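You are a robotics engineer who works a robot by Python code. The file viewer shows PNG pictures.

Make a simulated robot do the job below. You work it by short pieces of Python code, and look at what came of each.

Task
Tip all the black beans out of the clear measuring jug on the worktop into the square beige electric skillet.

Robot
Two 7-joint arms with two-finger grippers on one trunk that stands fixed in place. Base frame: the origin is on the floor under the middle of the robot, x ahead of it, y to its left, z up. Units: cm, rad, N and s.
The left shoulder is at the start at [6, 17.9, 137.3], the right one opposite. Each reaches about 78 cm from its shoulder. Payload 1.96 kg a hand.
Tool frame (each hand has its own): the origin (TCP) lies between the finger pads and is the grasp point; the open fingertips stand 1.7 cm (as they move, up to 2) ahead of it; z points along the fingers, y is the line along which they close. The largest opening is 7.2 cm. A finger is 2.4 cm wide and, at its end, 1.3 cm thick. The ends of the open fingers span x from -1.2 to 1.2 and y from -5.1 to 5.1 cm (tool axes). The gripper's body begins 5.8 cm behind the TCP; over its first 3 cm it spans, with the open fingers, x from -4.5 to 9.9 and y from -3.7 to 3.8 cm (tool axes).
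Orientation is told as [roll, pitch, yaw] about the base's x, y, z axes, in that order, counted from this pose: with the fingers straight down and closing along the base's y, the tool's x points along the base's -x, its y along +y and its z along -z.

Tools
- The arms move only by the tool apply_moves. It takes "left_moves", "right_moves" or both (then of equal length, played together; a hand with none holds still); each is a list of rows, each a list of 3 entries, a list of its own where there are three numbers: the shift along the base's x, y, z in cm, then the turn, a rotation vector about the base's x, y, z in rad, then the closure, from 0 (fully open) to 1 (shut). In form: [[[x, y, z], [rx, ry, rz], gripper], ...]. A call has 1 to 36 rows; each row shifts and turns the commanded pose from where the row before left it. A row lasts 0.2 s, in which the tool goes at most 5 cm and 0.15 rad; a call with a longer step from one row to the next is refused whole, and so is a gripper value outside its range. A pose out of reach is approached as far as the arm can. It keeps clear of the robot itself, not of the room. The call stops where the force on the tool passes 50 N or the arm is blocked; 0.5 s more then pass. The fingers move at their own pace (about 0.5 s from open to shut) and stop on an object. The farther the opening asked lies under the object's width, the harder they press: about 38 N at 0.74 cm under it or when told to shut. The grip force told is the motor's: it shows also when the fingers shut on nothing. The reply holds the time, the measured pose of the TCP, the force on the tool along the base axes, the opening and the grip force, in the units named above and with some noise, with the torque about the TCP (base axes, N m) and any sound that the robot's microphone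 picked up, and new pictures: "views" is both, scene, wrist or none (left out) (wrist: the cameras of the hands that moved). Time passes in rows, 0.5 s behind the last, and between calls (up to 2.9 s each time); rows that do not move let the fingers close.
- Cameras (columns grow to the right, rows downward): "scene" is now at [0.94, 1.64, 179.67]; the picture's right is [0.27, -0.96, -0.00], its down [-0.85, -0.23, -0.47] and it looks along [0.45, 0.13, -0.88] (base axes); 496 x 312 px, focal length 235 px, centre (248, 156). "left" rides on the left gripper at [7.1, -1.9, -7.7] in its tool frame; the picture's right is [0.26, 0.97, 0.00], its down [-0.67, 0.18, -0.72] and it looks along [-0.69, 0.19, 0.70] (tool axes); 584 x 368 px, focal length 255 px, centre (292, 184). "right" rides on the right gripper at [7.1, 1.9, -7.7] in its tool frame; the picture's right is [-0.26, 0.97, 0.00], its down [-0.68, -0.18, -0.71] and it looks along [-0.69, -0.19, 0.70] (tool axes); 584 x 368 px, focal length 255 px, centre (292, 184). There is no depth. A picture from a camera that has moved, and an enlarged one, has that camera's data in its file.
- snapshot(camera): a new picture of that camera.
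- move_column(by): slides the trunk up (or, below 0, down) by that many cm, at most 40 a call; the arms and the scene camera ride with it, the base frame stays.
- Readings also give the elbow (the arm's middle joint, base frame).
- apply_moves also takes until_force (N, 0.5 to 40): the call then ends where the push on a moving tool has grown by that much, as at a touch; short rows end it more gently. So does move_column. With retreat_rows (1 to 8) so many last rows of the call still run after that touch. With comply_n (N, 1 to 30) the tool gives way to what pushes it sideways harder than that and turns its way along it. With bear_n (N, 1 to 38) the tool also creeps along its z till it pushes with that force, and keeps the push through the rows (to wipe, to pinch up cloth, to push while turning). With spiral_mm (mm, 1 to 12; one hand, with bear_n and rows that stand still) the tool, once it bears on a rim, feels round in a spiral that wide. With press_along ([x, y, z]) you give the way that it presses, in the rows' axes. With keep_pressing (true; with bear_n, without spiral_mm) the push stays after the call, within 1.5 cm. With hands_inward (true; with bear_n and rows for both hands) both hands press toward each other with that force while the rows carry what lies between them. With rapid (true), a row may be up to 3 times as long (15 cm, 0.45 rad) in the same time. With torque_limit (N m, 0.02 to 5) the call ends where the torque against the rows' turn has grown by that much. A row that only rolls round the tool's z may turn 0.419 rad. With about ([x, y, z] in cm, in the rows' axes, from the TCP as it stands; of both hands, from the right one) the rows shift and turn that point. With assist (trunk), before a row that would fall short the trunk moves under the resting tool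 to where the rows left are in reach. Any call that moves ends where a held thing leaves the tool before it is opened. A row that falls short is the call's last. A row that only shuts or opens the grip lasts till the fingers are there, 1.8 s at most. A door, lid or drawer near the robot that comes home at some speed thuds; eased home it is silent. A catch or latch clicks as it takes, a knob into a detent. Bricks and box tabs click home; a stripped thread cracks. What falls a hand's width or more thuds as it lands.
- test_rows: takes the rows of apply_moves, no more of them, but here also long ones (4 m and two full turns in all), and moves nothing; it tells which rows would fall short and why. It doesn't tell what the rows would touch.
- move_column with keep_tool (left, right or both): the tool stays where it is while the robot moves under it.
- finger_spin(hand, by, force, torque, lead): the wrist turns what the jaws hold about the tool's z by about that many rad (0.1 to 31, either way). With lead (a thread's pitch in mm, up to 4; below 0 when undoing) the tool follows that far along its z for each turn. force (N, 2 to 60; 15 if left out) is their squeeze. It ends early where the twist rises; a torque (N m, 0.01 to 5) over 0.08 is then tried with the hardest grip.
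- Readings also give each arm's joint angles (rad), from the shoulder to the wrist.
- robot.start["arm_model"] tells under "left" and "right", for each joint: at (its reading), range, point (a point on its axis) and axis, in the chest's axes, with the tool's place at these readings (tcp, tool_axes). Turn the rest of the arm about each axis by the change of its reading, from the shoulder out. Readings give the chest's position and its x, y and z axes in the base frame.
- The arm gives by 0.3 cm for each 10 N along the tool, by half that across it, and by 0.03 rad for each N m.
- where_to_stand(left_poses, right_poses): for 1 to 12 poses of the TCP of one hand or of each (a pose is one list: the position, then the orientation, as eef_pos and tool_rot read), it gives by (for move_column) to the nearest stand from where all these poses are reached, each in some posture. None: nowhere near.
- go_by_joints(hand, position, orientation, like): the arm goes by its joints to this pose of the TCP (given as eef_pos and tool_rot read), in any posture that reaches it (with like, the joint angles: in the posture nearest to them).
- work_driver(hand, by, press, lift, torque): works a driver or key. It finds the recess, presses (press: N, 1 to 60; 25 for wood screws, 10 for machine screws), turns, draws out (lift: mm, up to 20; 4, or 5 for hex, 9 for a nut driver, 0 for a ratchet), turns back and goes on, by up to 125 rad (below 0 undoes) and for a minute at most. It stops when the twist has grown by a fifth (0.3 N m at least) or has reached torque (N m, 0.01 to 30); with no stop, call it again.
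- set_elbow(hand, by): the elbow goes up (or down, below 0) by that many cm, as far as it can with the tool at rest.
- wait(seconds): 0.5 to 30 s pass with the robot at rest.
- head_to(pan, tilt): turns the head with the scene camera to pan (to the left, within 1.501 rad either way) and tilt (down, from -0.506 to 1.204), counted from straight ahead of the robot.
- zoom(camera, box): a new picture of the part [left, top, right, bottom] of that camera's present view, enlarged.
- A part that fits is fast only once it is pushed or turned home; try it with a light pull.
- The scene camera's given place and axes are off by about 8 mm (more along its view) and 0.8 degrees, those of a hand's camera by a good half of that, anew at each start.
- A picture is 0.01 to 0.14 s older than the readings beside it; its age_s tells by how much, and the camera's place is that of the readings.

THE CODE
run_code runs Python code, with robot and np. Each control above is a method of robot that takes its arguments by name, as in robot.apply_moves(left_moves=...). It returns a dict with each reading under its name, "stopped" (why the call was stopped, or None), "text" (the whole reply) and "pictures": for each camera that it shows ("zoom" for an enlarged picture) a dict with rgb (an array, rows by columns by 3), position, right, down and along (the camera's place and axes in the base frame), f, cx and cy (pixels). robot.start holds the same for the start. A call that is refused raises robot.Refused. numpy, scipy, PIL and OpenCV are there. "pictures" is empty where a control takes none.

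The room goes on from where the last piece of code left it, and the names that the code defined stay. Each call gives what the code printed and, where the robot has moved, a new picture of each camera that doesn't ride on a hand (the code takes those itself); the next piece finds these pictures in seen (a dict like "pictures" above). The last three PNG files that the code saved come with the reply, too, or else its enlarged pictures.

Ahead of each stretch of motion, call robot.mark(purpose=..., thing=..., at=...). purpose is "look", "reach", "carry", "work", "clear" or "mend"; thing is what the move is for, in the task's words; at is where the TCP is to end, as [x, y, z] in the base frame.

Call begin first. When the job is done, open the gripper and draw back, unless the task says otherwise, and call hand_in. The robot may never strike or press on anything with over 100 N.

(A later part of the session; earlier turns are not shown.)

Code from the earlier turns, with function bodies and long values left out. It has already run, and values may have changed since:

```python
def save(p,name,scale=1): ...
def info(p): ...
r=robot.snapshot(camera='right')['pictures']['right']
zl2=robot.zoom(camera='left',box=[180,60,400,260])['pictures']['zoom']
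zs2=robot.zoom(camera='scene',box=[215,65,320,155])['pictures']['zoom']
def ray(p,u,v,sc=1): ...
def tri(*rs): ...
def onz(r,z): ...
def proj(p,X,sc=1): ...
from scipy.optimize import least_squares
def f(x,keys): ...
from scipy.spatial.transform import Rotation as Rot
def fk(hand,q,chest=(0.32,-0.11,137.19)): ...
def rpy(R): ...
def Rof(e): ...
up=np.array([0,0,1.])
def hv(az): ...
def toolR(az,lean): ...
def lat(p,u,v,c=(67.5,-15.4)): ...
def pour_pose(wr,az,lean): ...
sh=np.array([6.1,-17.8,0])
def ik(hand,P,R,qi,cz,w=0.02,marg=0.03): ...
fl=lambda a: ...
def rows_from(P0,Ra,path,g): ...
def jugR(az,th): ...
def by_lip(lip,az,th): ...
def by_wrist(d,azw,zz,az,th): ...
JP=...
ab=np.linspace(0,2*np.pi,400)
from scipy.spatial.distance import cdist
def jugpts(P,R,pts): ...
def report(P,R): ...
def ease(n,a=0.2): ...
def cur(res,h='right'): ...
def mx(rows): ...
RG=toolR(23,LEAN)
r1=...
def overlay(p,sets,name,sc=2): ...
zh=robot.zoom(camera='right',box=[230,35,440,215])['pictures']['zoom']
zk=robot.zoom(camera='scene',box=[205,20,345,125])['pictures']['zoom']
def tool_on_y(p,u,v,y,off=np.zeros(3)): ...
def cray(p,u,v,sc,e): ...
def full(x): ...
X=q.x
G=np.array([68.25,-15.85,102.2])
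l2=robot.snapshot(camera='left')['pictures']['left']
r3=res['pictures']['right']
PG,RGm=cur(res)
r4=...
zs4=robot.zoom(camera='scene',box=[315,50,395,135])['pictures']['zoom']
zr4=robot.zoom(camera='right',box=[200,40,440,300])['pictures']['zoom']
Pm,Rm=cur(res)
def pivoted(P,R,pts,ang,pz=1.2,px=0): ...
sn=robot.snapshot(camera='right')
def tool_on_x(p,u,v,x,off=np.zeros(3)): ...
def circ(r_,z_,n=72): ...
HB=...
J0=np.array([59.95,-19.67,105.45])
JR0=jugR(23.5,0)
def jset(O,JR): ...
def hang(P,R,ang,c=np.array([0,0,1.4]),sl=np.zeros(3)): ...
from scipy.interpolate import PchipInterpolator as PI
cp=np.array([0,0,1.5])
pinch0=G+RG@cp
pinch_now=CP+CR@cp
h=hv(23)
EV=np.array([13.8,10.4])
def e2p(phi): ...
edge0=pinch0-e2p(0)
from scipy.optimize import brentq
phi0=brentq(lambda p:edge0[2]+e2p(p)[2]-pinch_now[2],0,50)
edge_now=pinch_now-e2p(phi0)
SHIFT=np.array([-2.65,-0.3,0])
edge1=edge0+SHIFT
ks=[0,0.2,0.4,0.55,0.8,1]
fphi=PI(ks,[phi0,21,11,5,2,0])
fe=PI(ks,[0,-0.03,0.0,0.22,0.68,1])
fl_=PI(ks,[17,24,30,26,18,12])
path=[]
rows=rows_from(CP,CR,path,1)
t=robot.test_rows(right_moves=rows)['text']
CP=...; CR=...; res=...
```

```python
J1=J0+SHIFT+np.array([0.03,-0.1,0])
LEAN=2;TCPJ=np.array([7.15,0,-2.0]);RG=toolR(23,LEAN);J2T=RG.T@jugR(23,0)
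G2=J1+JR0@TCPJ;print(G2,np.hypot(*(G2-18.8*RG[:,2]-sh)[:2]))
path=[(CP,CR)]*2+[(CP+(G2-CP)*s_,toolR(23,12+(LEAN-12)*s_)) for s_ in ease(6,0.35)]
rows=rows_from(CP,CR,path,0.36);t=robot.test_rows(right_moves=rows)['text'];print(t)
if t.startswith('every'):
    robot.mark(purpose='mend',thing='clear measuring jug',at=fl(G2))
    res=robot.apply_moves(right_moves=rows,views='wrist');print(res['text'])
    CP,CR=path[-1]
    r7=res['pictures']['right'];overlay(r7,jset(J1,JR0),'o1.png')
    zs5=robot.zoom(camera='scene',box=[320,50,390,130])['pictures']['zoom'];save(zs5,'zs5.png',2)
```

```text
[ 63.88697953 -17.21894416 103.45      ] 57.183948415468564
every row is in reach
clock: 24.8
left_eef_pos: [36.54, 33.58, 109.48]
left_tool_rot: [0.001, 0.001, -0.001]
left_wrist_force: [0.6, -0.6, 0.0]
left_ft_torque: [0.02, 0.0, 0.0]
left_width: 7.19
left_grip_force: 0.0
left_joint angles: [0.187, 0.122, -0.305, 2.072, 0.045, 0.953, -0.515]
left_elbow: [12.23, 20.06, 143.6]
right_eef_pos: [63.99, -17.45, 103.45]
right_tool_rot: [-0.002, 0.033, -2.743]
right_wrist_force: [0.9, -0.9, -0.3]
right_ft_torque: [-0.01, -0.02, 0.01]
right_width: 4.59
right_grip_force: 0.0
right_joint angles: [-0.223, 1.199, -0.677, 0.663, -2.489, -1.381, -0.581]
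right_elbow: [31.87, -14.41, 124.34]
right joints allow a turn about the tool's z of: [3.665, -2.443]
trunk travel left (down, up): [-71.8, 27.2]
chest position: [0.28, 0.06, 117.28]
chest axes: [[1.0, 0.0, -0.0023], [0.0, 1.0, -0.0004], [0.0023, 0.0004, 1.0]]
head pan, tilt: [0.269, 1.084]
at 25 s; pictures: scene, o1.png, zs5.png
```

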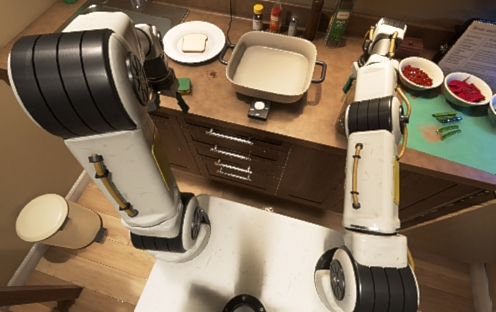

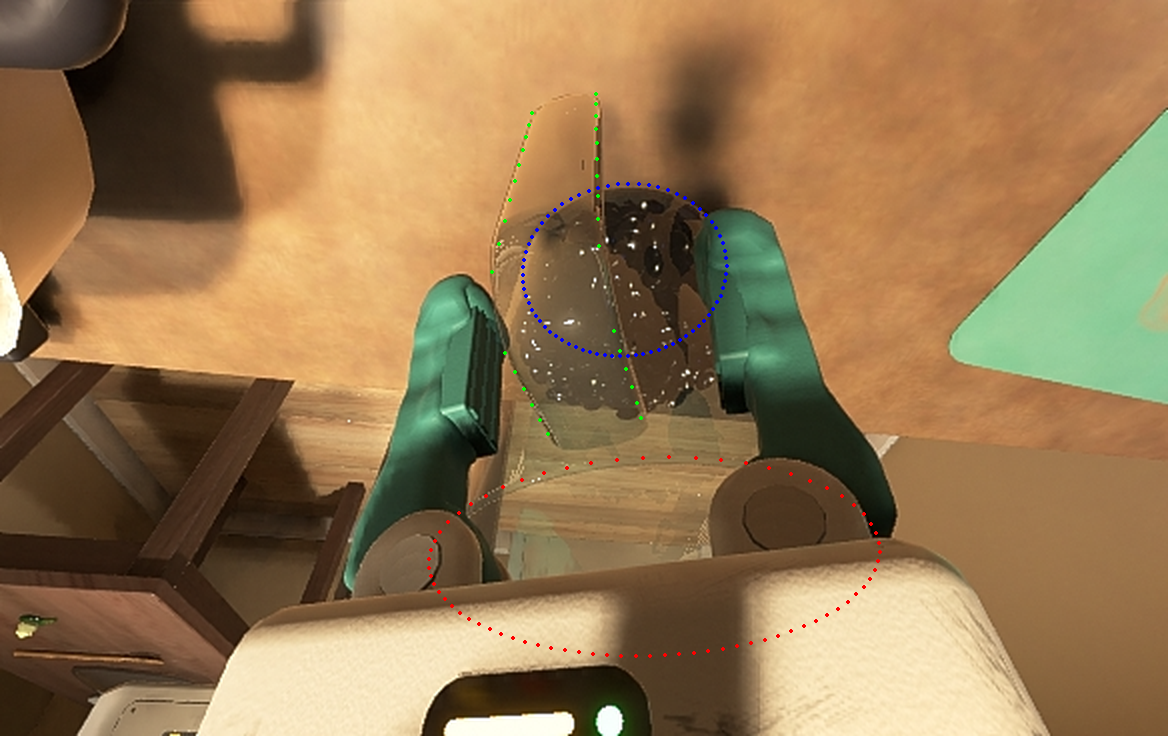

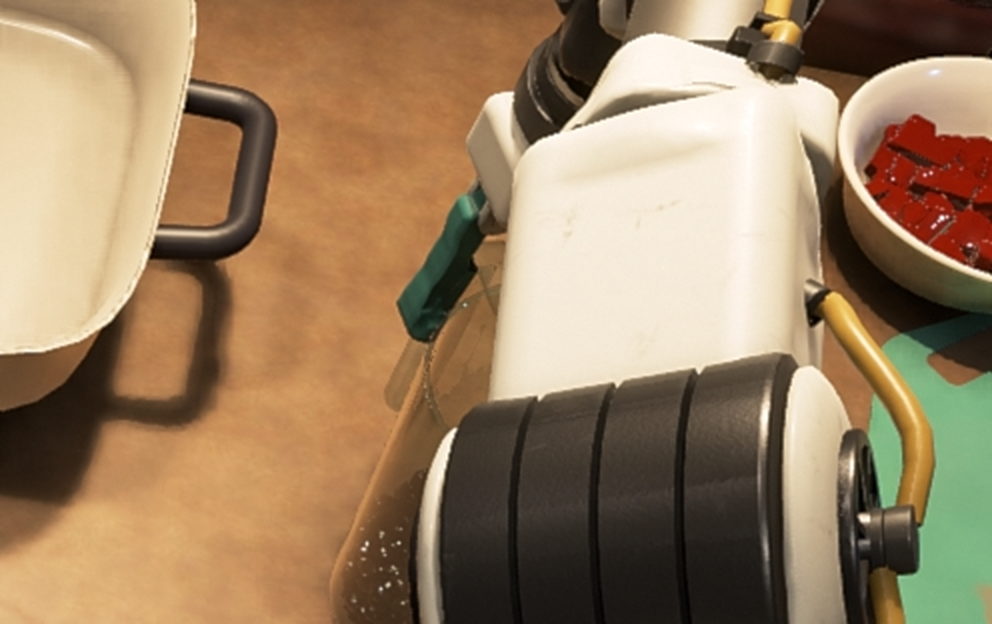

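```python
robot.mark(purpose='mend',thing='clear measuring jug',at=fl(G2))
d=hv(113)*0.28
res=robot.apply_moves(right_moves=[[fl(d),[0,0,0],0.5],[[0,0,0],[0,0,0],1.0]],views='wrist');CP=CP+d
def brief(res): print({k:v for k,v in res.items() if k.startswith('right') or k in('stopped','clock') or 'sound' in k})
brief(res);PG,RGm=cur(res);G2c=CP.copy()
r8=res['pictures']['right'];overlay(r8,jset(J1,JR0),'o1.png')
if 1.2<res['right_width']<2.6:
    robot.mark(purpose='carry',thing='clear measuring jug',at=fl(CP+up*4-hv(10)*0.8))
    path=[(CP+up*4*s_-hv(10)*0.8*s_**2,RG) for s_ in ease(6,0.35)]
    res=robot.apply_moves(right_moves=rows_from(CP,CR,path,1),views='wrist');brief(res)
    CP,CR=path[-1];Pm,Rm=cur(res)
    def hang(P,R,ang,c=np.array([0,0,-0.7]),sl=np.zeros(3)):
        Q=Rot.from_rotvec([0,np.radians(ang),0]).as_matrix()
        return P+R@(Q@(RGm.T@(J1-PG)-c)+c+sl),R@Q@RGm.T@JR0
    r9=res['pictures']['right'];overlay(r9,jset(*hang(Pm,Rm,0)),'o2.png')
```

```text
{'stopped': None, 'clock': 25.9, 'right_eef_pos': [63.81, -17.02, 103.42], 'right_tool_rot': [-0.001, 0.029, -2.741], 'right_wrist_force': [0.3, 1.6, -1.3], 'right_ft_torque': [-0.01, -0.01, 0.0], 'right_width': 1.06, 'right_grip_force': 38.3, 'right_joint angles': [-0.236, 1.19, -0.679, 0.682, -2.491, -1.375, -0.579], 'right_elbow': [31.84, -13.84, 124.82], "right joints allow a turn about the tool's z of": [3.665, -2.443]}
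at 26 s; pictures: scene, o1.png
```

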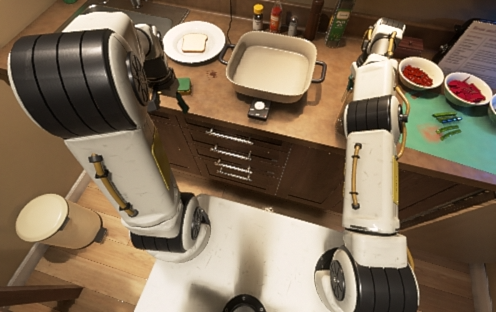

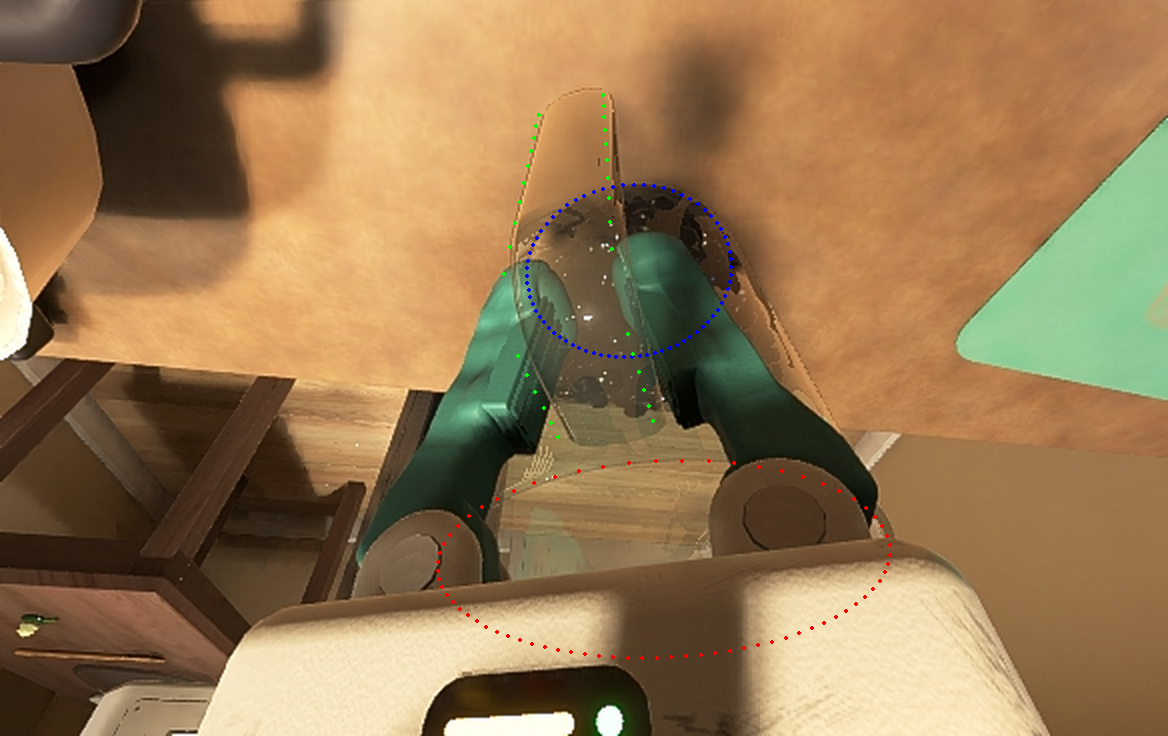

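```python
robot.mark(purpose='carry',thing='clear measuring jug',at=fl(CP+up*4-hv(10)*0.8))
path=[(CP+up*4*s_-hv(10)*0.8*s_**2,RG) for s_ in ease(6,0.35)]
res=robot.apply_moves(right_moves=rows_from(CP,CR,path,1),views='wrist');brief(res)
CP,CR=path[-1];Pm,Rm=cur(res)
def hang(P,R,ang,c=np.array([0,0,-0.7]),sl=np.array([0,0.2,0])):
    Q=Rot.from_rotvec([0,np.radians(ang),0]).as_matrix()
    return P+R@(Q@(RGm.T@(J1-PG)-c)+c+sl),R@Q@RGm.T@JR0
r9=res['pictures']['right'];overlay(r9,jset(*hang(Pm,Rm,0)),'o2.png')
```

```text
{'stopped': None, 'clock': 27.8, 'right_eef_pos': [63.11, -17.24, 107.34], 'right_tool_rot': [-0.003, 0.036, -2.742], 'right_wrist_force': [-0.3, 0.2, -3.9], 'right_ft_torque': [0.11, -0.31, -0.02], 'right_width': 1.06, 'right_grip_force': 38.0, 'right_joint angles': [-0.257, 1.103, -0.702, 0.726, -2.499, -1.424, -0.593], 'right_elbow': [31.05, -13.52, 127.2], "right joints allow a turn about the tool's z of": [3.665, -2.443]}
at 28 s; pictures: scene, o2.png
```

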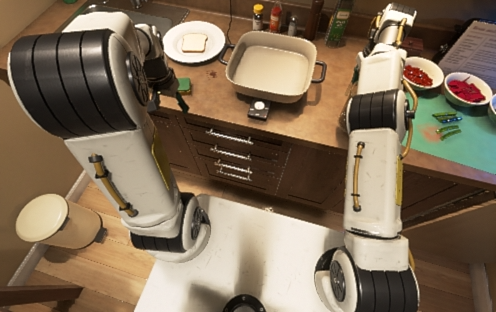

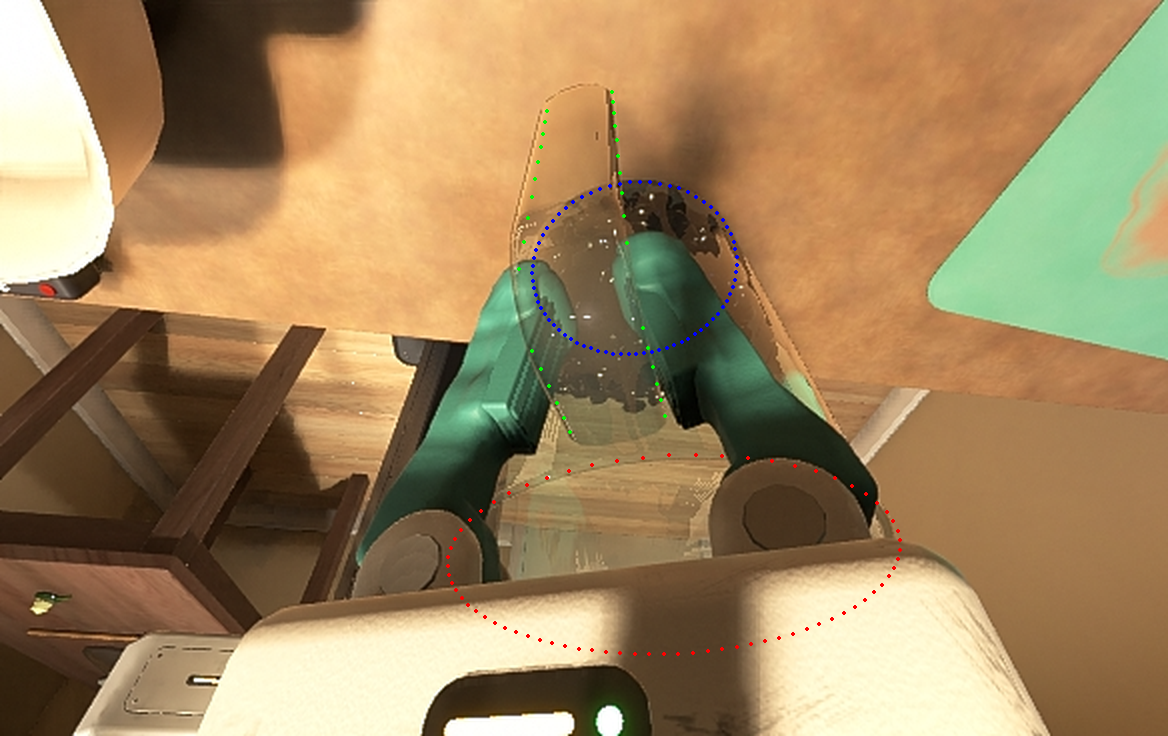

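```python
SKP=[('L',zl2,[(290,290),(330,250),(400,235),(600,270),(790,320),(850,365),(858,410),(800,520),(740,605),(690,642),(620,650),(450,628),(320,602)]),
('S',zs2,[(232,300),(260,358),(400,405),(600,446),(680,425),(720,340),(753,180),(730,115),(660,85),(330,62),(280,160)]),
('S',zk,[(205,315),(235,363),(400,410),(610,446),(685,415),(720,320),(745,190),(710,127),(560,87),(380,64),(300,93),(250,180)]),
('R',r,[(1165,88),(1125,125),(1085,190),(1050,270),(1065,292),(1165,278)]),
('R',r1,[(235,10),(252,130),(260,250),(230,320),(160,337),(20,320)]),
('R',r9,[(10,28),(70,140),(108,225),(90,272),(20,285)]),
('L',l2,[(10,417),(270,457),(10,585),(130,612),(230,620)])]
E={'L':X[0:6],'R':X[6:12]*0.5,'S':X[12:18]}
def fs(x):
    o=[]
    for k,p,pts in SKP:
        for u,v in pts:
            oo,d=cray(p,u,v,2,E[k]);P=oo+d*(x[2]-oo[2])/d[2]
            o.append(((abs(P[0]-x[0])**x[4]+abs(P[1]-x[1])**x[4])**(1/x[4])-x[3])*abs(d[2]))
    return o
q=least_squares(fs,[70.7,12,101.5,14.8,5]);print(q.x.round(2),np.std(q.fun))
print('floor',tri(ray(zk,365,158,2),ray(zl2,650,570,2)),tri(ray(zk,660,210,2),ray(zl2,355,522,2)))
SK=q.x[:2];ZR=q.x[2];n_=q.x[4];rad=q.x[3]/(np.abs(np.cos(ab))**n_+np.abs(np.sin(ab))**n_)**(1/n_)
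RIM=np.c_[SK[0]+rad*np.cos(ab),SK[1]+rad*np.sin(ab),np.full(400,ZR)]
OBS=np.vstack([RIM,RIM-[0,0,3],RIM-[0,0,6],[[x,-8,100.8] for x in np.arange(65,77,.5)],[[65.5,y,100.8] for y in np.arange(-8,-3,.5)]])
AZ=17
def mk(AZ):
    w0=CP-18.8*CR[:,2]-sh
    K=np.array([[0,np.hypot(*w0[:2]),np.degrees(np.arctan2(w0[1],w0[0])),w0[2],23,0],
    [0.22,53.6,3.0,134.5,22.5,2],[0.42,53,11,136.3,21,14],[0.62,53.8,19,134.5,19,31],[0.8,55.2,24,130.5,AZ,46],[1,56.8,25.5,124.5,AZ,60]])
    return PI(K[:,0],K[:,1:])
F=mk(AZ)
carry=[by_wrist(*F(s_)) for s_ in ease(22,0.22)]
KP=np.array([[60,56.8,25.5,124.5],[70,57,25.5,121],[80,56.5,25.5,117.8],[90,55.5,25.5,114.6],[100,54.5,25.5,111.3],[110,53.7,25.5,108.8],[120,53.3,25.5,108],[130,53.3,25.5,108],[140,53.3,25.5,108]])
FP_=PI(KP[:,0],KP[:,1:])
def pp(th,az=None): return by_wrist(*FP_(th),AZ if az is None else az,th)
for P,R in carry[::2]+[pp(th) for th in range(60,141,10)]: print(P.round(1),*report(P,R))
for az in (10,17,24,35):
    F_=mk(az);path=[by_wrist(*F_(s_)) for s_ in np.linspace(0.1,1,10)]+[pp(th,az) for th in range(64,137,4)]
    print(az,robot.test_rows(right_moves=rows_from(CP,CR,path,1))['text'])
    qq=np.array(res['right_joint angles'])
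    for i,(P,R) in enumerate(path):
        qq,e=ik('right',P,R,qq,117.28)
        if i>=9 and i%3==0: print('   ',60+(i-9)*4,qq.round(2),round(e,2))
```

```text
[ 71.87  12.1  100.75  15.18   4.45] 0.18067811102578196
floor (array([82.52, 22.31, 96.29]), [0.38, 0.38]) (array([86.13,  1.85, 93.57]), [0.35, 0.35])
[ 62.9 -17.1 107.8] lip [49.7, -22.7, 109.8] wrist [62.3, -17.4, 126.6] 56.2 jugclr 8.8 axisclr 16.0
[ 62.1 -16.9 110.2] lip [48.9, -22.5, 112.1] wrist [61.5, -17.2, 129.0] 55.4 jugclr 8.2 axisclr 18.1
[ 61.1 -15.7 114.1] lip [47.9, -21.3, 115.8] wrist [60.2, -16.1, 132.9] 54.1 jugclr 7.8 axisclr 21.2
[ 61.  -13.1 116.4] lip [47.6, -18.6, 117.5] wrist [59.3, -13.8, 135.1] 53.4 jugclr 7.3 axisclr 22.7
[ 62.4  -7.5 117.9] lip [49.0, -12.8, 117.1] wrist [58.4, -9.1, 136.2] 53.0 jugclr 3.9 axisclr 23.3
[ 64.3  -2.1 118.5] lip [51.1, -7.0, 115.4] wrist [57.6, -4.6, 135.9] 53.2 jugclr 1.5 axisclr 23.3
[ 66.6   2.9 118.7] lip [54.0, -1.4, 113.1] wrist [57.0, -0.4, 134.5] 53.8 jugclr 2.1 axisclr 23.5
[ 68.7   7.  118.4] lip [57.0, 3.4, 110.6] wrist [56.5, 3.2, 132.2] 54.6 jugclr 6.6 axisclr 23.5
[ 70.8   9.6 117.5] lip [60.4, 6.5, 107.9] wrist [56.7, 5.3, 129.2] 55.6 jugclr 8.0 axisclr 22.6
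[ 72.4  11.  116.5] lip [63.2, 8.2, 105.6] wrist [57.0, 6.3, 126.3] 56.4 jugclr 6.6 axisclr 21.7
[ 73.1  11.5 115.8] lip [64.6, 8.8, 104.4] wrist [57.3, 6.6, 124.7] 56.8 jugclr 5.2 axisclr 21.2
[ 73.2  11.5 115.7] lip [64.7, 8.9, 104.2] wrist [57.4, 6.7, 124.5] 56.8 jugclr 5.0 axisclr 21.1
[ 74.6  12.  115.2] lip [68.2, 10.0, 102.4] wrist [57.5, 6.7, 121.0] 57.0 jugclr 2.3 axisclr 19.4
[ 74.9  12.  115.2] lip [70.6, 10.7, 101.4] wrist [57.1, 6.5, 117.8] 56.5 jugclr 1.0 axisclr 16.9
[ 74.2  11.6 115.3] lip [72.2, 11.0, 100.9] wrist [56.2, 6.1, 114.6] 55.5 jugclr 2.5 axisclr 13.9
[ 72.9  11.  115.2] lip [73.4, 11.2, 100.7] wrist [55.3, 5.7, 111.3] 54.5 jugclr 4.7 axisclr 10.7
[ 71.2  10.4 115.8] lip [74.1, 11.3, 101.7] wrist [54.6, 5.3, 108.8] 53.7 jugclr 7.5 axisclr 8.4
[ 69.5   9.8 118. ] lip [74.7, 11.4, 104.5] wrist [54.2, 5.1, 108.0] 53.3 jugclr 11.4 axisclr 7.7
[ 67.6   9.2 120.6] lip [74.9, 11.5, 108.3] wrist [54.2, 5.1, 108.0] 53.3 jugclr 14.0 axisclr 7.7
[ 65.3   8.5 122.8] lip [74.6, 11.4, 112.1] wrist [54.2, 5.1, 108.0] 53.3 jugclr 16.4 axisclr 7.7
10 every row is in reach
    60 [-0.73  1.2  -0.88  0.69 -2.43 -0.4   0.11] 0.0
    72 [-0.75  1.28 -0.92  0.72 -2.41 -0.12  0.15] 0.0
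    84 [-0.8   1.31 -0.92  0.83 -2.4   0.19  0.17] 0.0
    96 [-0.85  1.35 -0.94  0.95 -2.34  0.49  0.19] 0.0
    108 [-0.89  1.41 -0.96  1.01 -2.26  0.76  0.19] 0.0
    120 [-0.95  1.5  -1.1   1.04 -2.09  0.93  0.22] 0.0
    132 [-1.01  1.73 -1.5   1.04 -1.66  0.93  0.26] 0.0
17 every row is in reach
    60 [-0.69  1.16 -0.73  0.69 -2.36 -0.37 -0.13] 0.0
    72 [-0.64  1.18 -0.54  0.72 -2.36 -0.04 -0.27] 0.0
    84 [-0.55  1.15 -0.24  0.83 -2.71  0.32 -0.18] 0.0
    96 [-0.55  1.16 -0.22  0.95 -2.83  0.65 -0.07] 0.0
    108 [-0.65  1.22 -0.39  1.01 -2.75  0.93  0.05] 0.0
    120 [-0.96  1.53 -1.17  1.04 -2.16  0.93  0.39] 0.0
    132 [-1.01  1.77 -1.55  1.04 -1.71  0.93  0.42] 0.0
24 every row is in reach
    60 [-0.65  1.13 -0.58  0.69 -2.28 -0.36 -0.38] 0.0
    72 [-0.48  1.14 -0.09  0.72 -2.35 -0.   -0.7 ] 0.0
    84 [-0.13  1.29  0.88  0.79 -2.83  0.35 -1.12] 1.04
    96 [-0.94  1.53 -1.32  0.95 -2.67  0.51  0.91] 0.0
    108 [-0.98  1.6  -1.32  1.01 -2.34  0.72  0.68] 0.0
    120 [-0.99  1.62 -1.31  1.04 -2.16  0.92  0.57] 0.0
    132 [-1.01  1.81 -1.63  1.04 -1.73  0.93  0.57] 0.0
35 every row is in reach
    60 [-0.58  1.1  -0.38  0.69 -2.15 -0.41 -0.74] 0.0
    72 [-0.33  1.15  0.3   0.72 -2.05 -0.07 -1.4 ] 0.0
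    84 [-0.56  1.15 -0.27  0.83 -0.45 -0.41 -2.48] 0.0
    96 [-0.59  1.17 -0.3   0.94 -0.15 -0.71 -2.73] 0.0
    108 [-0.59  1.2  -0.29  1.01 -0.02 -0.99 -2.83] 0.0
    120 [-0.59  1.21 -0.27  1.04  0.04 -1.23 -2.88] 0.0
    132 [-0.58  1.2  -0.26  1.04  0.08 -1.43 -2.9 ] 0.0
at 28 s; pictures: scene
```

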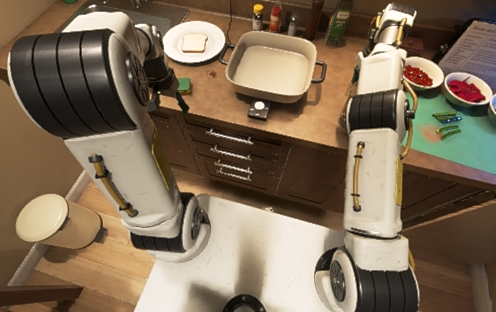

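```python
RIM[:,2]=101.4;RIM[:,0]-=0.4
OBS=np.vstack([RIM,RIM-[0,0,3],RIM-[0,0,6],[[x,-8,101] for x in np.arange(65,77,.5)],[[65.5,y,101] for y in np.arange(-8,-3,.5)]])
AZ=11
w0=CP-18.8*CR[:,2]-sh
K=np.array([[0,np.hypot(*w0[:2]),np.degrees(np.arctan2(w0[1],w0[0])),w0[2],23,0],
    [0.25,52.8,3.5,136.3,22,2],[0.45,52.0,12,138.6,19,13],[0.64,52.8,20.5,137,15,28],[0.82,54.3,26,133,12,42],[1,56.0,27.7,127.7,AZ,55]])
F=PI(K[:,0],K[:,1:]);carry=[by_wrist(*F(s_)) for s_ in ease(24,0.22)]
KP=np.array([[55,56,27.7,127.7],[70,57,27.5,122.8],[80,56.7,27.5,119.6],[90,55.7,27.7,115.8],[100,54.6,28,111.9],[110,53.8,28.3,109],[120,53.3,28.5,108],[130,53.3,28.5,108],[140,53.3,28.5,108]])
FP_=PI(KP[:,0],KP[:,1:])
for P,R in carry[1::2]+[pp(th) for th in range(60,141,10)]: print(P.round(1),*report(P,R))
clr=min(report(P,R)[6] for P,R in carry)
rows=rows_from(CP,CR,carry,1);t=robot.test_rows(right_moves=rows)['text'];print(mx(rows),clr,t)
if t.startswith('every') and clr>2.5:
    robot.mark(purpose='carry',thing='clear measuring jug',at=fl(carry[-1][0]))
    res=robot.apply_moves(right_moves=rows,views='wrist');brief(res)
    CP,CR=carry[-1];Pm,Rm=cur(res)
    r10=res['pictures']['right'];overlay(r10,jset(*hang(Pm,Rm,0))+[(RIM[::4],'cyan')],'o2.png')
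    zk2=robot.zoom(camera='scene',box=[205,5,345,125])['pictures']['zoom'];save(zk2,'zk2.png',2)
```

```text
[ 62.6 -17.1 108.6] lip [49.4, -22.7, 110.6] wrist [62.0, -17.3, 127.4] 55.9 jugclr 8.6 axisclr 16.6
[ 61.6 -16.7 111.7] lip [48.4, -22.3, 113.6] wrist [60.9, -17.0, 130.5] 54.8 jugclr 8.0 axisclr 19.2
[ 60.4 -15.4 115.8] lip [47.1, -20.8, 117.5] wrist [59.5, -15.7, 134.5] 53.4 jugclr 8.5 axisclr 22.6
[ 60.  -13.1 118.2] lip [46.6, -18.4, 119.5] wrist [58.5, -13.7, 136.9] 52.6 jugclr 8.8 axisclr 24.4
[ 60.9  -8.2 119.9] lip [47.3, -13.1, 119.6] wrist [57.5, -9.4, 138.4] 52.1 jugclr 6.0 axisclr 25.2
[ 62.3  -3.1 120.6] lip [48.6, -7.5, 118.4] wrist [56.6, -4.9, 138.4] 52.1 jugclr 4.0 axisclr 25.0
[ 64.1   1.8 120.7] lip [50.8, -1.9, 116.4] wrist [55.8, -0.5, 137.4] 52.6 jugclr 2.2 axisclr 24.9
[ 65.8   5.8 120.4] lip [53.1, 2.7, 114.1] wrist [55.1, 3.2, 135.7] 53.3 jugclr 5.2 axisclr 24.6
[ 67.7   8.7 119.5] lip [55.9, 6.2, 111.4] wrist [54.9, 6.0, 133.0] 54.3 jugclr 8.1 axisclr 23.5
[ 69.6  10.4 118.5] lip [58.9, 8.2, 108.9] wrist [55.2, 7.5, 130.3] 55.2 jugclr 8.0 axisclr 22.6
[ 70.7  11.1 117.7] lip [60.8, 9.1, 107.4] wrist [55.5, 8.1, 128.4] 55.8 jugclr 7.5 axisclr 21.9
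[ 71.2  11.2 117.5] lip [61.5, 9.4, 106.9] wrist [55.7, 8.2, 127.7] 56.0 jugclr 7.5 axisclr 21.7
[ 72.5  11.6 117.2] lip [63.8, 9.9, 105.8] wrist [56.2, 8.4, 126.1] 56.5 jugclr 6.0 axisclr 21.6
[ 74.2  11.9 117. ] lip [67.5, 10.6, 104.2] wrist [56.7, 8.5, 122.8] 57.0 jugclr 3.0 axisclr 20.4
[ 74.7  11.9 117. ] lip [70.3, 11.1, 103.2] wrist [56.4, 8.4, 119.6] 56.7 jugclr 1.7 axisclr 18.0
[ 73.9  11.7 116.5] lip [71.9, 11.3, 102.1] wrist [55.4, 8.1, 115.8] 55.7 jugclr 3.0 axisclr 14.4
[ 72.4  11.3 115.8] lip [72.9, 11.4, 101.3] wrist [54.3, 7.8, 111.9] 54.6 jugclr 4.6 axisclr 10.7
[ 70.6  11.  116. ] lip [73.6, 11.6, 101.9] wrist [53.5, 7.7, 109.0] 53.8 jugclr 7.1 axisclr 8.1
[ 68.6  10.7 118. ] lip [73.9, 11.7, 104.5] wrist [52.9, 7.6, 108.0] 53.3 jugclr 11.0 axisclr 7.4
[ 66.7  10.3 120.6] lip [74.2, 11.8, 108.3] wrist [52.9, 7.6, 108.0] 53.3 jugclr 13.8 axisclr 7.4
[ 64.3   9.8 122.8] lip [73.8, 11.7, 112.1] wrist [52.9, 7.6, 108.0] 53.3 jugclr 16.2 axisclr 7.4
(np.float64(2.8542441340515197), np.float64(0.08025985368205026)) 2.2 every row is in reach
at 28 s; pictures: scene
```

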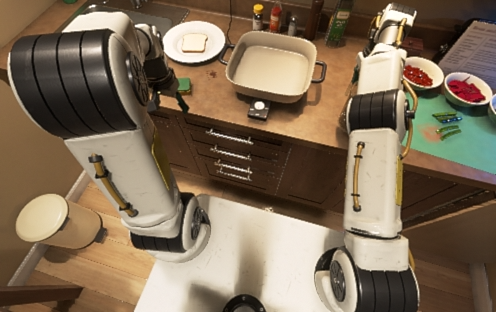

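```python
K=np.array([[0,np.hypot(*w0[:2]),np.degrees(np.arctan2(w0[1],w0[0])),w0[2],23,0],
    [0.25,52.7,3.8,136.6,22,2],[0.45,51.6,12,139.6,19,13],[0.64,52.3,20.5,138.4,15,28],[0.82,54.0,26,133.8,12,42],[1,56.0,27.7,127.7,AZ,55]])
F=PI(K[:,0],K[:,1:]);carry=[by_wrist(*F(s_)) for s_ in ease(24,0.22)]
clr=min(report(P,R)[6] for P,R in carry)
rows=rows_from(CP,CR,carry,1);t=robot.test_rows(right_moves=rows)['text'];print(mx(rows),clr,t)
if t.startswith('every') and clr>2.5:
    robot.mark(purpose='carry',thing='clear measuring jug',at=fl(carry[-1][0]))
    res=robot.apply_moves(right_moves=rows,views='wrist');brief(res)
    CP,CR=carry[-1];Pm,Rm=cur(res);print(CP)
    r10=res['pictures']['right'];overlay(r10,jset(*hang(Pm,Rm,0))+[(RIM[::4],'cyan')],'o2.png')
    zk2=robot.zoom(camera='scene',box=[205,5,345,125])['pictures']['zoom'];save(zk2,'zk2.png',2)
```

```text
(np.float64(2.7714181494737633), np.float64(0.08025985368205026)) 3.4 every row is in reach
{'stopped': None, 'clock': 33.4, 'right_eef_pos': [71.26, 11.15, 117.27], 'right_tool_rot': [0.006, 0.983, -2.941], 'right_wrist_force': [0.1, 0.7, -4.5], 'right_ft_torque': [-0.01, 0.11, 0.0], 'right_width': 1.06, 'right_grip_force': 37.9, 'right_joint angles': [-0.81, 1.14, -0.962, 0.737, -2.351, -0.545, 0.058], 'right_elbow': [25.59, -1.64, 126.75], "right joints allow a turn about the tool's z of": [2.967, -3.142]}
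[ 71.1593654   11.23964126 117.46078614]
at 34 s; pictures: scene, o2.png, zk2.png
```

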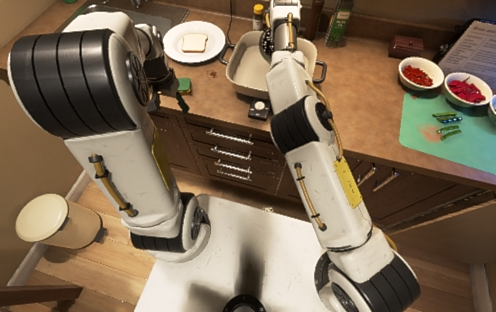

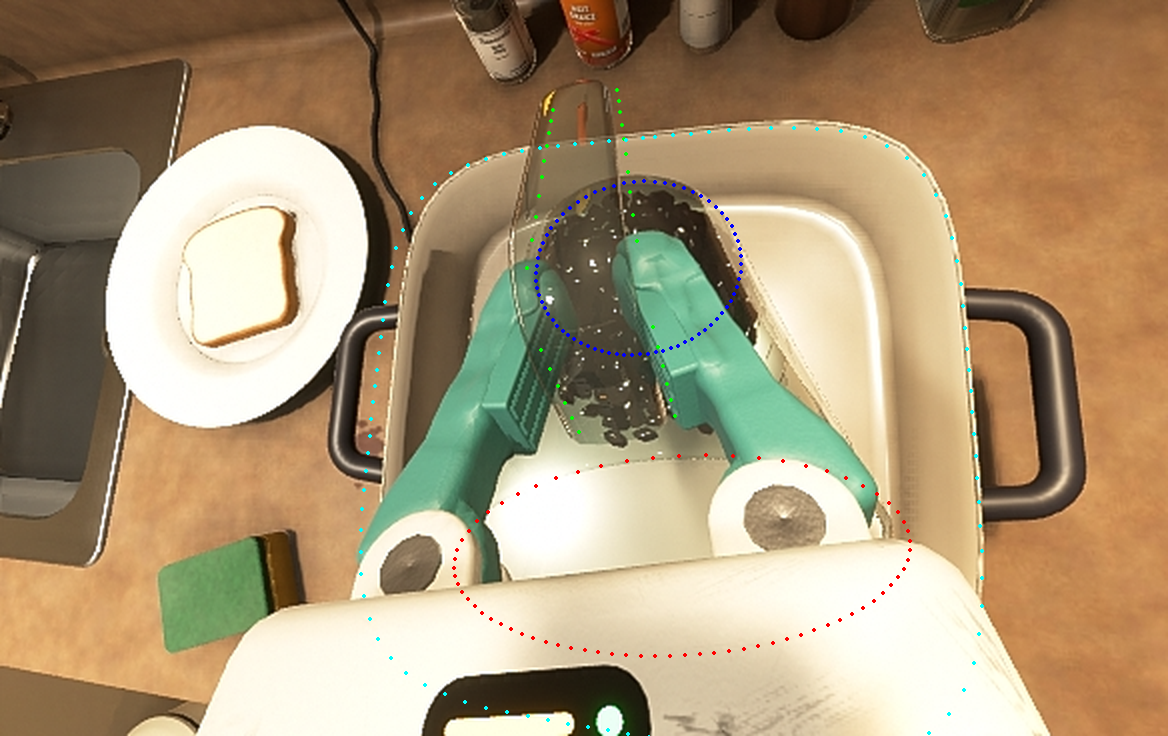

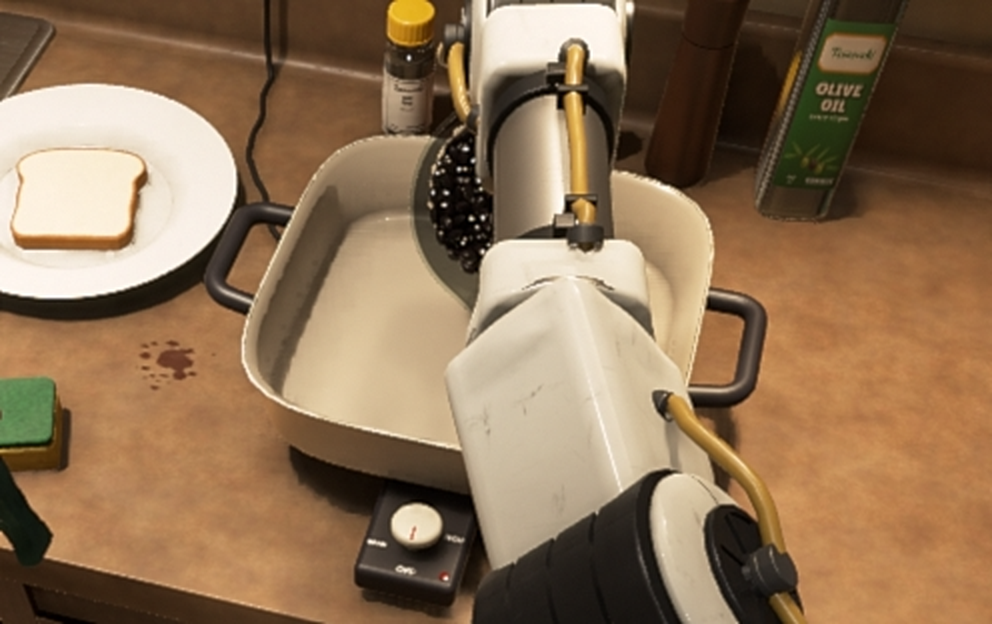

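```python
bt=[onz(ray(r10,u,v,2),90.6) for u,v in [(515,83),(605,69),(707,54),(812,40)]];print(bt)
path=[pp(55+45*s_) for s_ in ease(26,0.15)]
far=max(jugpts(P,R,JP)[:,0].max() for P,R in path);print(far,min(report(P,R)[6] for P,R in path))
rows=rows_from(CP,CR,path,1);t=robot.test_rows(right_moves=rows)['text'];print(mx(rows),t)
if t.startswith('every') and min(b[0] for b in bt)-far>2:
    robot.mark(purpose='work',thing='black beans',at=fl(path[-1][0]))
    res=robot.apply_moves(right_moves=rows,views='wrist');print(res['text'])
    CP,CR=path[-1];Pm,Rm=cur(res);print(CP)
    r11=res['pictures']['right'];save(r11,'r11.png',2)
    zk2=robot.zoom(camera='scene',box=[205,5,345,125])['pictures']['zoom'];save(zk2,'zk2.png',2)
    l3=robot.zoom(camera='left',box=[0,90,220,368])['pictures']['zoom'];save(l3,'l3.png',1)
```

```text
[array([100.17,  24.56,  90.6 ]), array([100.46,  16.7 ,  90.6 ]), array([100.68,   8.48,  90.6 ]), array([100.77,   0.72,  90.6 ])]
88.04272203156202 1.7
(np.float64(0.49828546971273785), np.float64(0.035534255652552936)) every row is in reach
clock: 39.4
left_eef_pos: [36.57, 33.65, 109.45]
left_tool_rot: [0.001, 0.002, -0.001]
left_wrist_force: [-0.5, 0.5, -0.1]
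left_ft_torque: [-0.01, 0.02, 0.0]
left_width: 7.19
left_grip_force: 0.1
left_joint angles: [0.185, 0.12, -0.305, 2.072, 0.044, 0.955, -0.513]
left_elbow: [12.29, 19.85, 143.74]
right_eef_pos: [72.59, 11.38, 115.7]
right_tool_rot: [-3.137, 1.364, 0.198]
right_wrist_force: [0.2, -0.4, -5.0]
right_ft_torque: [-0.04, 0.23, 0.02]
right_width: 1.06
right_grip_force: 37.6
right_joint angles: [-0.923, 1.37, -0.995, 0.977, -2.271, 0.553, 0.182]
right_elbow: [24.33, 1.89, 121.01]
right joints allow a turn about the tool's z of: [3.491, -3.316]
trunk travel left (down, up): [-71.8, 27.2]
chest position: [0.29, 0.17, 117.3]
chest axes: [[1.0, 0.0, -0.0026], [0.0, 1.0, -0.0014], [0.0026, 0.0014, 1.0]]
head pan, tilt: [0.269, 1.084]
[ 72.36025253  11.34196732 115.80873979]
at 41 s; pictures: scene, r11.png, zk2.png, l3.png
```

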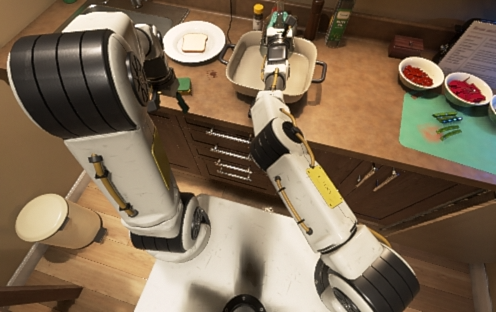

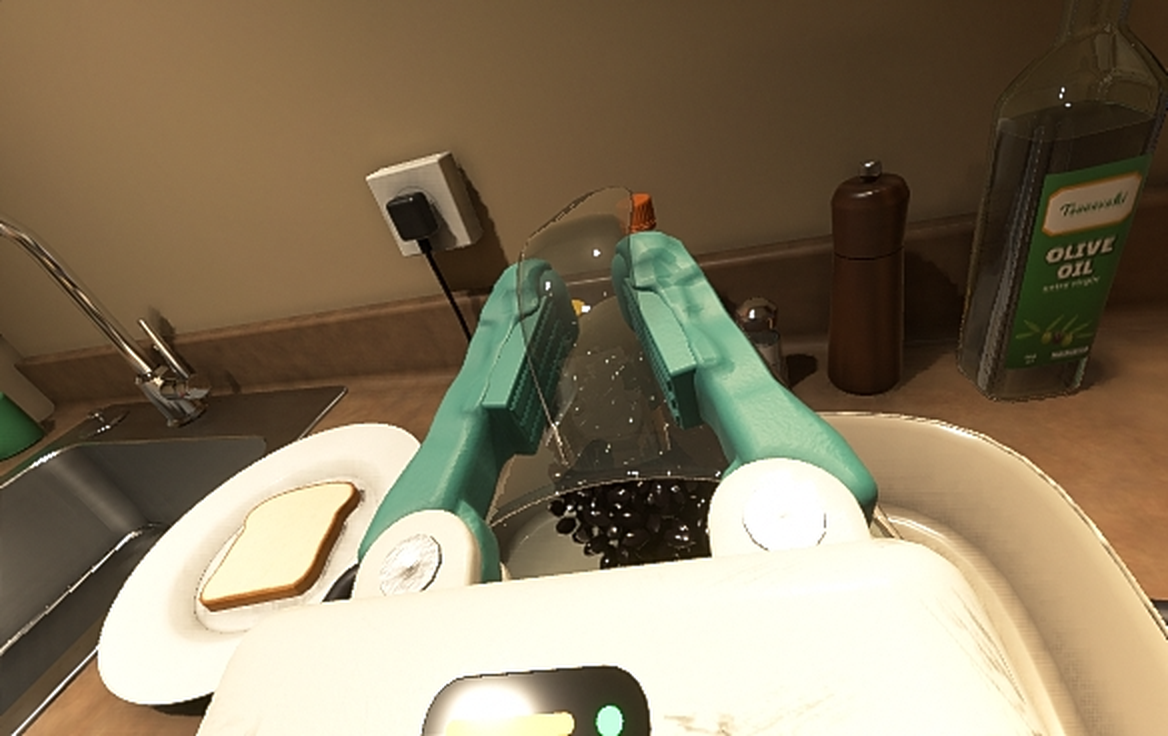

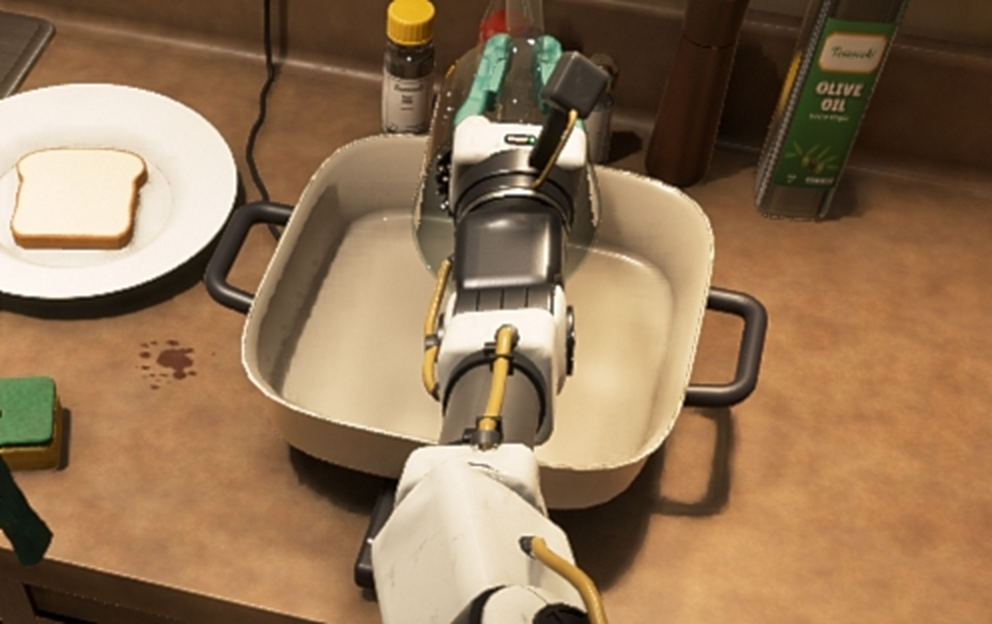

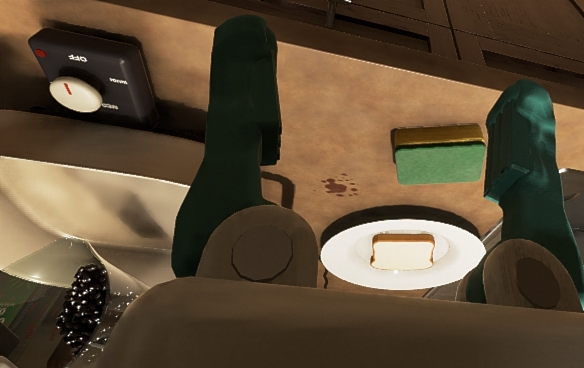

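```python
zr5=robot.zoom(camera='right',box=[200,70,450,300])['pictures']['zoom'];save(zr5,'zr5.png',2)
overlay(zr5,jset(*hang(Pm,Rm,-20)),'o1.png')
l4=robot.zoom(camera='left',box=[0,200,150,368])['pictures']['zoom'];overlay(l4,jset(*hang(Pm,Rm,-20))+[(RIM[::3],'cyan')],'o2.png')
```

```text
at 41 s; pictures: zr5.png, o1.png, o2.png
```

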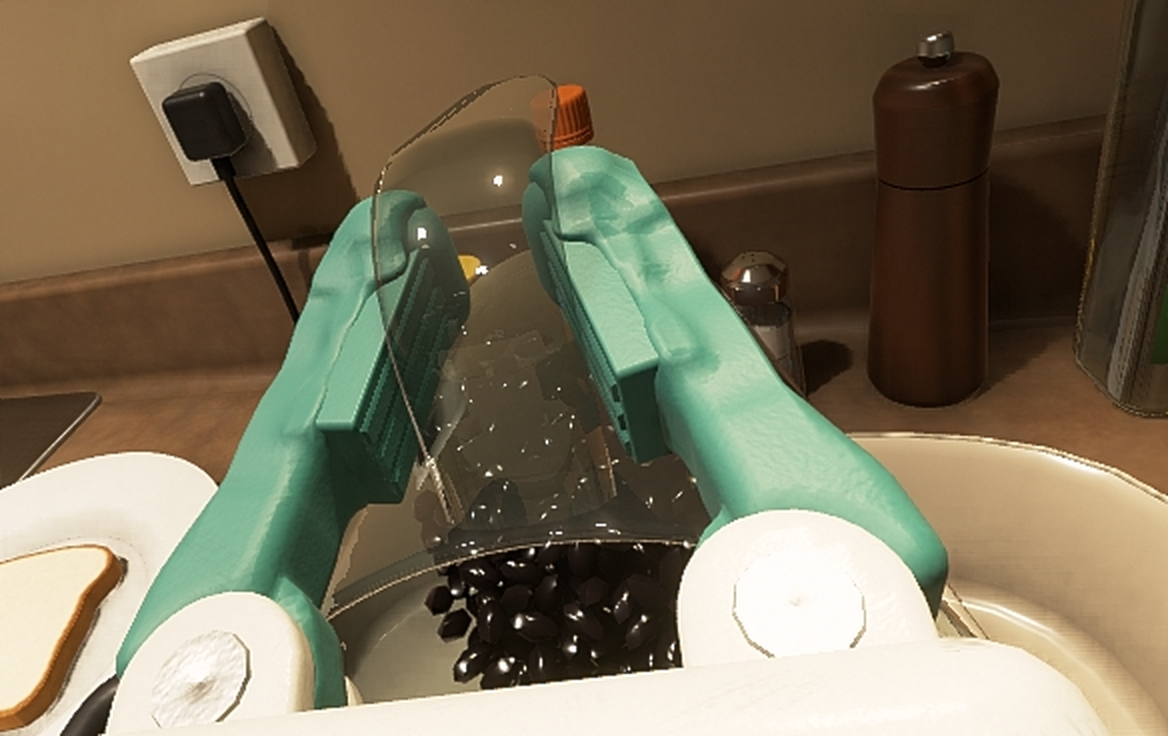

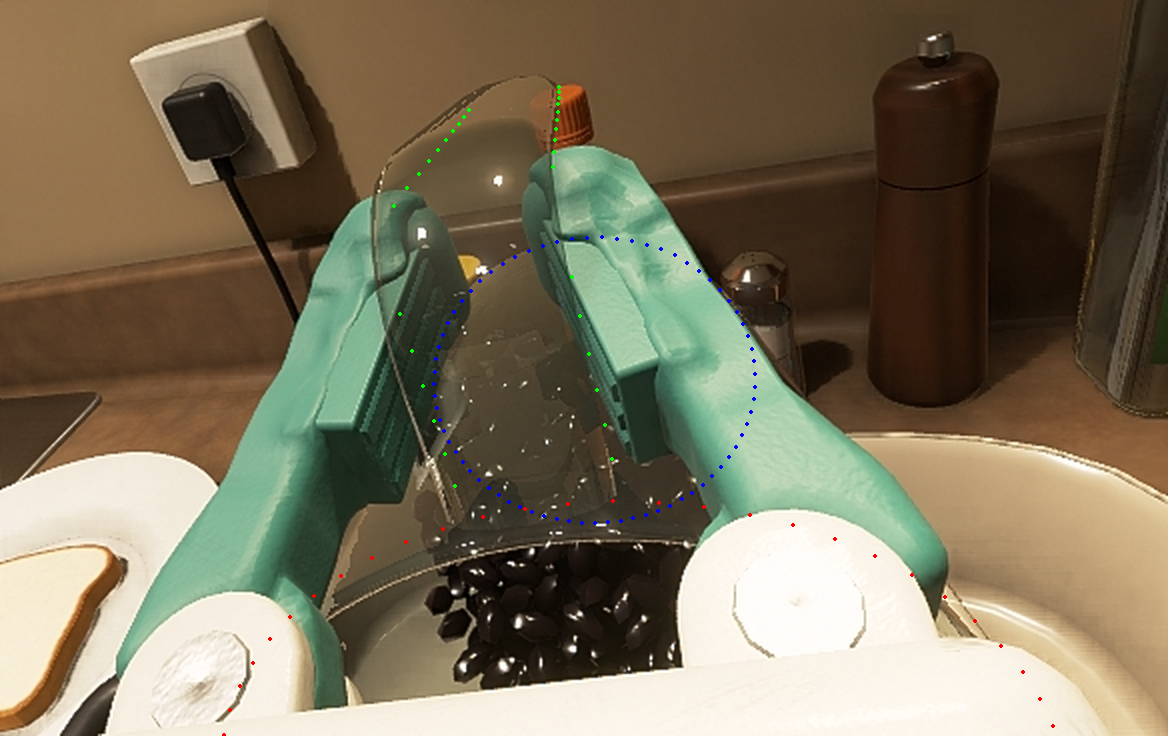

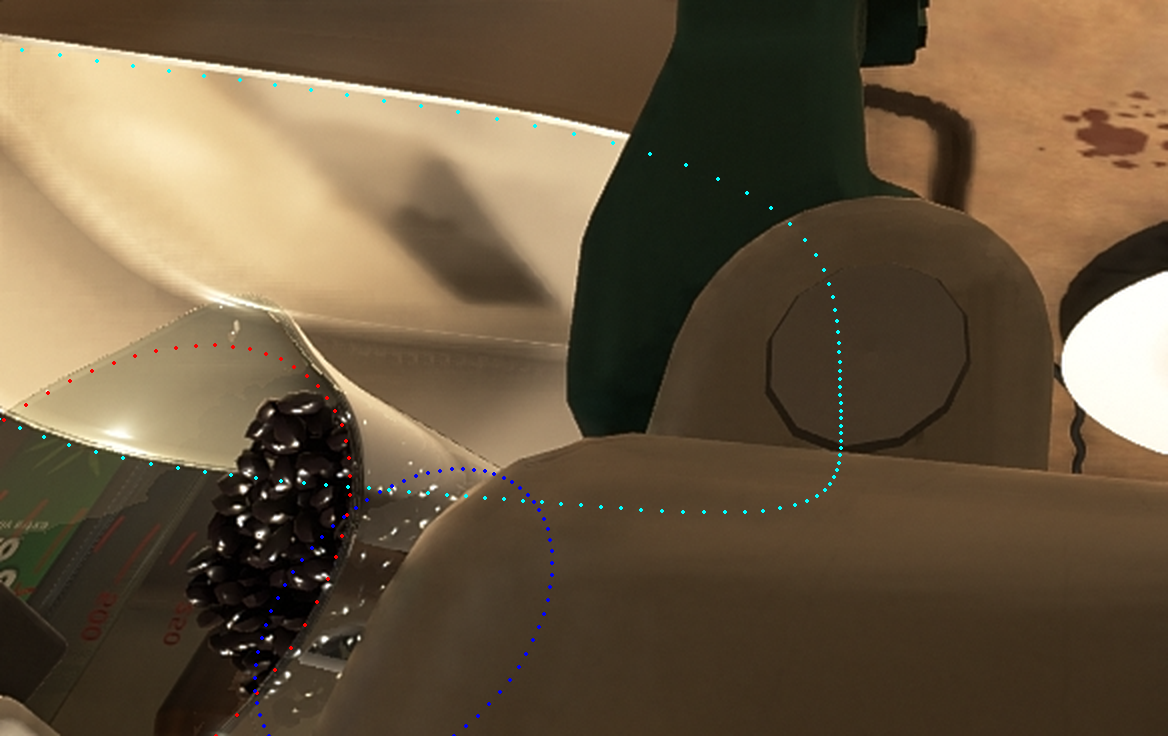

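```python
def jp(x,P,R):
    O,JR=hang(P,R,x[0],sl=np.array([x[1],x[3],x[2]]));return O,JR
def ff(x):
    O,JR=jp(x,Pm,Rm);o=[]
    o+=list((proj(zr5,O+np.array([[5.7,1.05,-1.1],[5.7,-1.05,-1.1]])@JR.T,2)-[[455,525],[612,498]]).ravel())
    c=proj(zr5,O+circ(5.9,0,1500)@JR.T,2);o+=list(cdist([[335,605],[430,563],[530,540],[620,534],[690,538],[960,612]],c).min(1))
    c=proj(zr5,O+circ(4.85,-14.6,1500)@JR.T,2);o+=list(cdist([[525,252],[480,287]],c).min(1)*2)
    return o
q=least_squares(ff,[-20,0,0,0],diff_step=None,x_scale=[5,.3,.3,.3]);XH=q.x;print(XH.round(2),q.fun.round(0))
O,JR=jp(XH,Pm,Rm)
J2T=Rm.T@JR;TCPJ=JR.T@(Pm-O);print(TCPJ,report(Pm,Rm));pts=jugpts(Pm,Rm,JP);print(pts[pts[:,2].argmin()],jugpts(Pm,Rm,[-4.85,0,-15]))
KP=np.array([[100,54.6,28,111.9],[110,54.6,28.2,109.6],[120,54.5,28.4,107.6],[130,54.3,28.5,106.8],[140,54.2,28.5,106.6],[150,54.2,28.5,106.6],[160,54.2,28.5,106.6]])
FP_=PI(KP[:,0],KP[:,1:])
for th in range(100,161,10): P,R=pp(th);print(th,P.round(1),*report(P,R))
print(robot.test_rows(right_moves=rows_from(CP,CR,[pp(th) for th in range(102,161,2)],1))['text'])
```

```text
[-19.85   0.42  -0.73   0.27] [ -6. -11.   8. -12.   3.   3.   3.   2.   1.  10.   5.   5.]
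[ 7.27064466  0.48467436 -2.816636  ] ('lip', [67.6, 9.8, 101.9], 'wrist', [54.5, 7.8, 111.8], 54.8, 'jugclr', np.float64(3.2), 'axisclr', np.float64(10.6))
[ 82.97535714  12.80393035 101.60692852] [[ 82.49483487  12.7103725  101.71058794]]
100 [ 72.4  11.3 115.8] lip [67.4, 9.7, 102.0] wrist [54.3, 7.8, 111.9] 54.6 jugclr 3.4 axisclr 10.7
110 [ 71.3  11.3 116.6] lip [68.8, 10.2, 102.2] wrist [54.2, 8.0, 109.6] 54.6 jugclr 4.1 axisclr 8.5
120 [ 69.7  11.2 117.6] lip [69.7, 10.5, 102.8] wrist [54.0, 8.1, 107.6] 54.5 jugclr 7.0 axisclr 6.6
130 [ 67.5  10.8 119.4] lip [70.0, 10.6, 104.8] wrist [53.8, 8.1, 106.8] 54.3 jugclr 11.3 axisclr 5.9
140 [ 65.1  10.3 121.4] lip [70.0, 10.6, 107.5] wrist [53.7, 8.1, 106.6] 54.2 jugclr 12.8 axisclr 5.8
150 [ 62.4   9.7 123.2] lip [69.6, 10.5, 110.4] wrist [53.7, 8.1, 106.6] 54.2 jugclr 14.6 axisclr 5.8
160 [ 59.4   9.2 124.5] lip [68.7, 10.3, 113.1] wrist [53.7, 8.1, 106.6] 54.2 jugclr 16.3 axisclr 5.8
right hand would fall short: row 22, 23, 24, 25, 26, 27, 28, 29, 30 (row 22: the arm would meet the robot's body; short by 0.6 cm and 0.035 rad; another posture of the arm reaches the last pose; with assist the robot looks for a place from which the rows are in reach)
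at 41 s; pictures: scene
```

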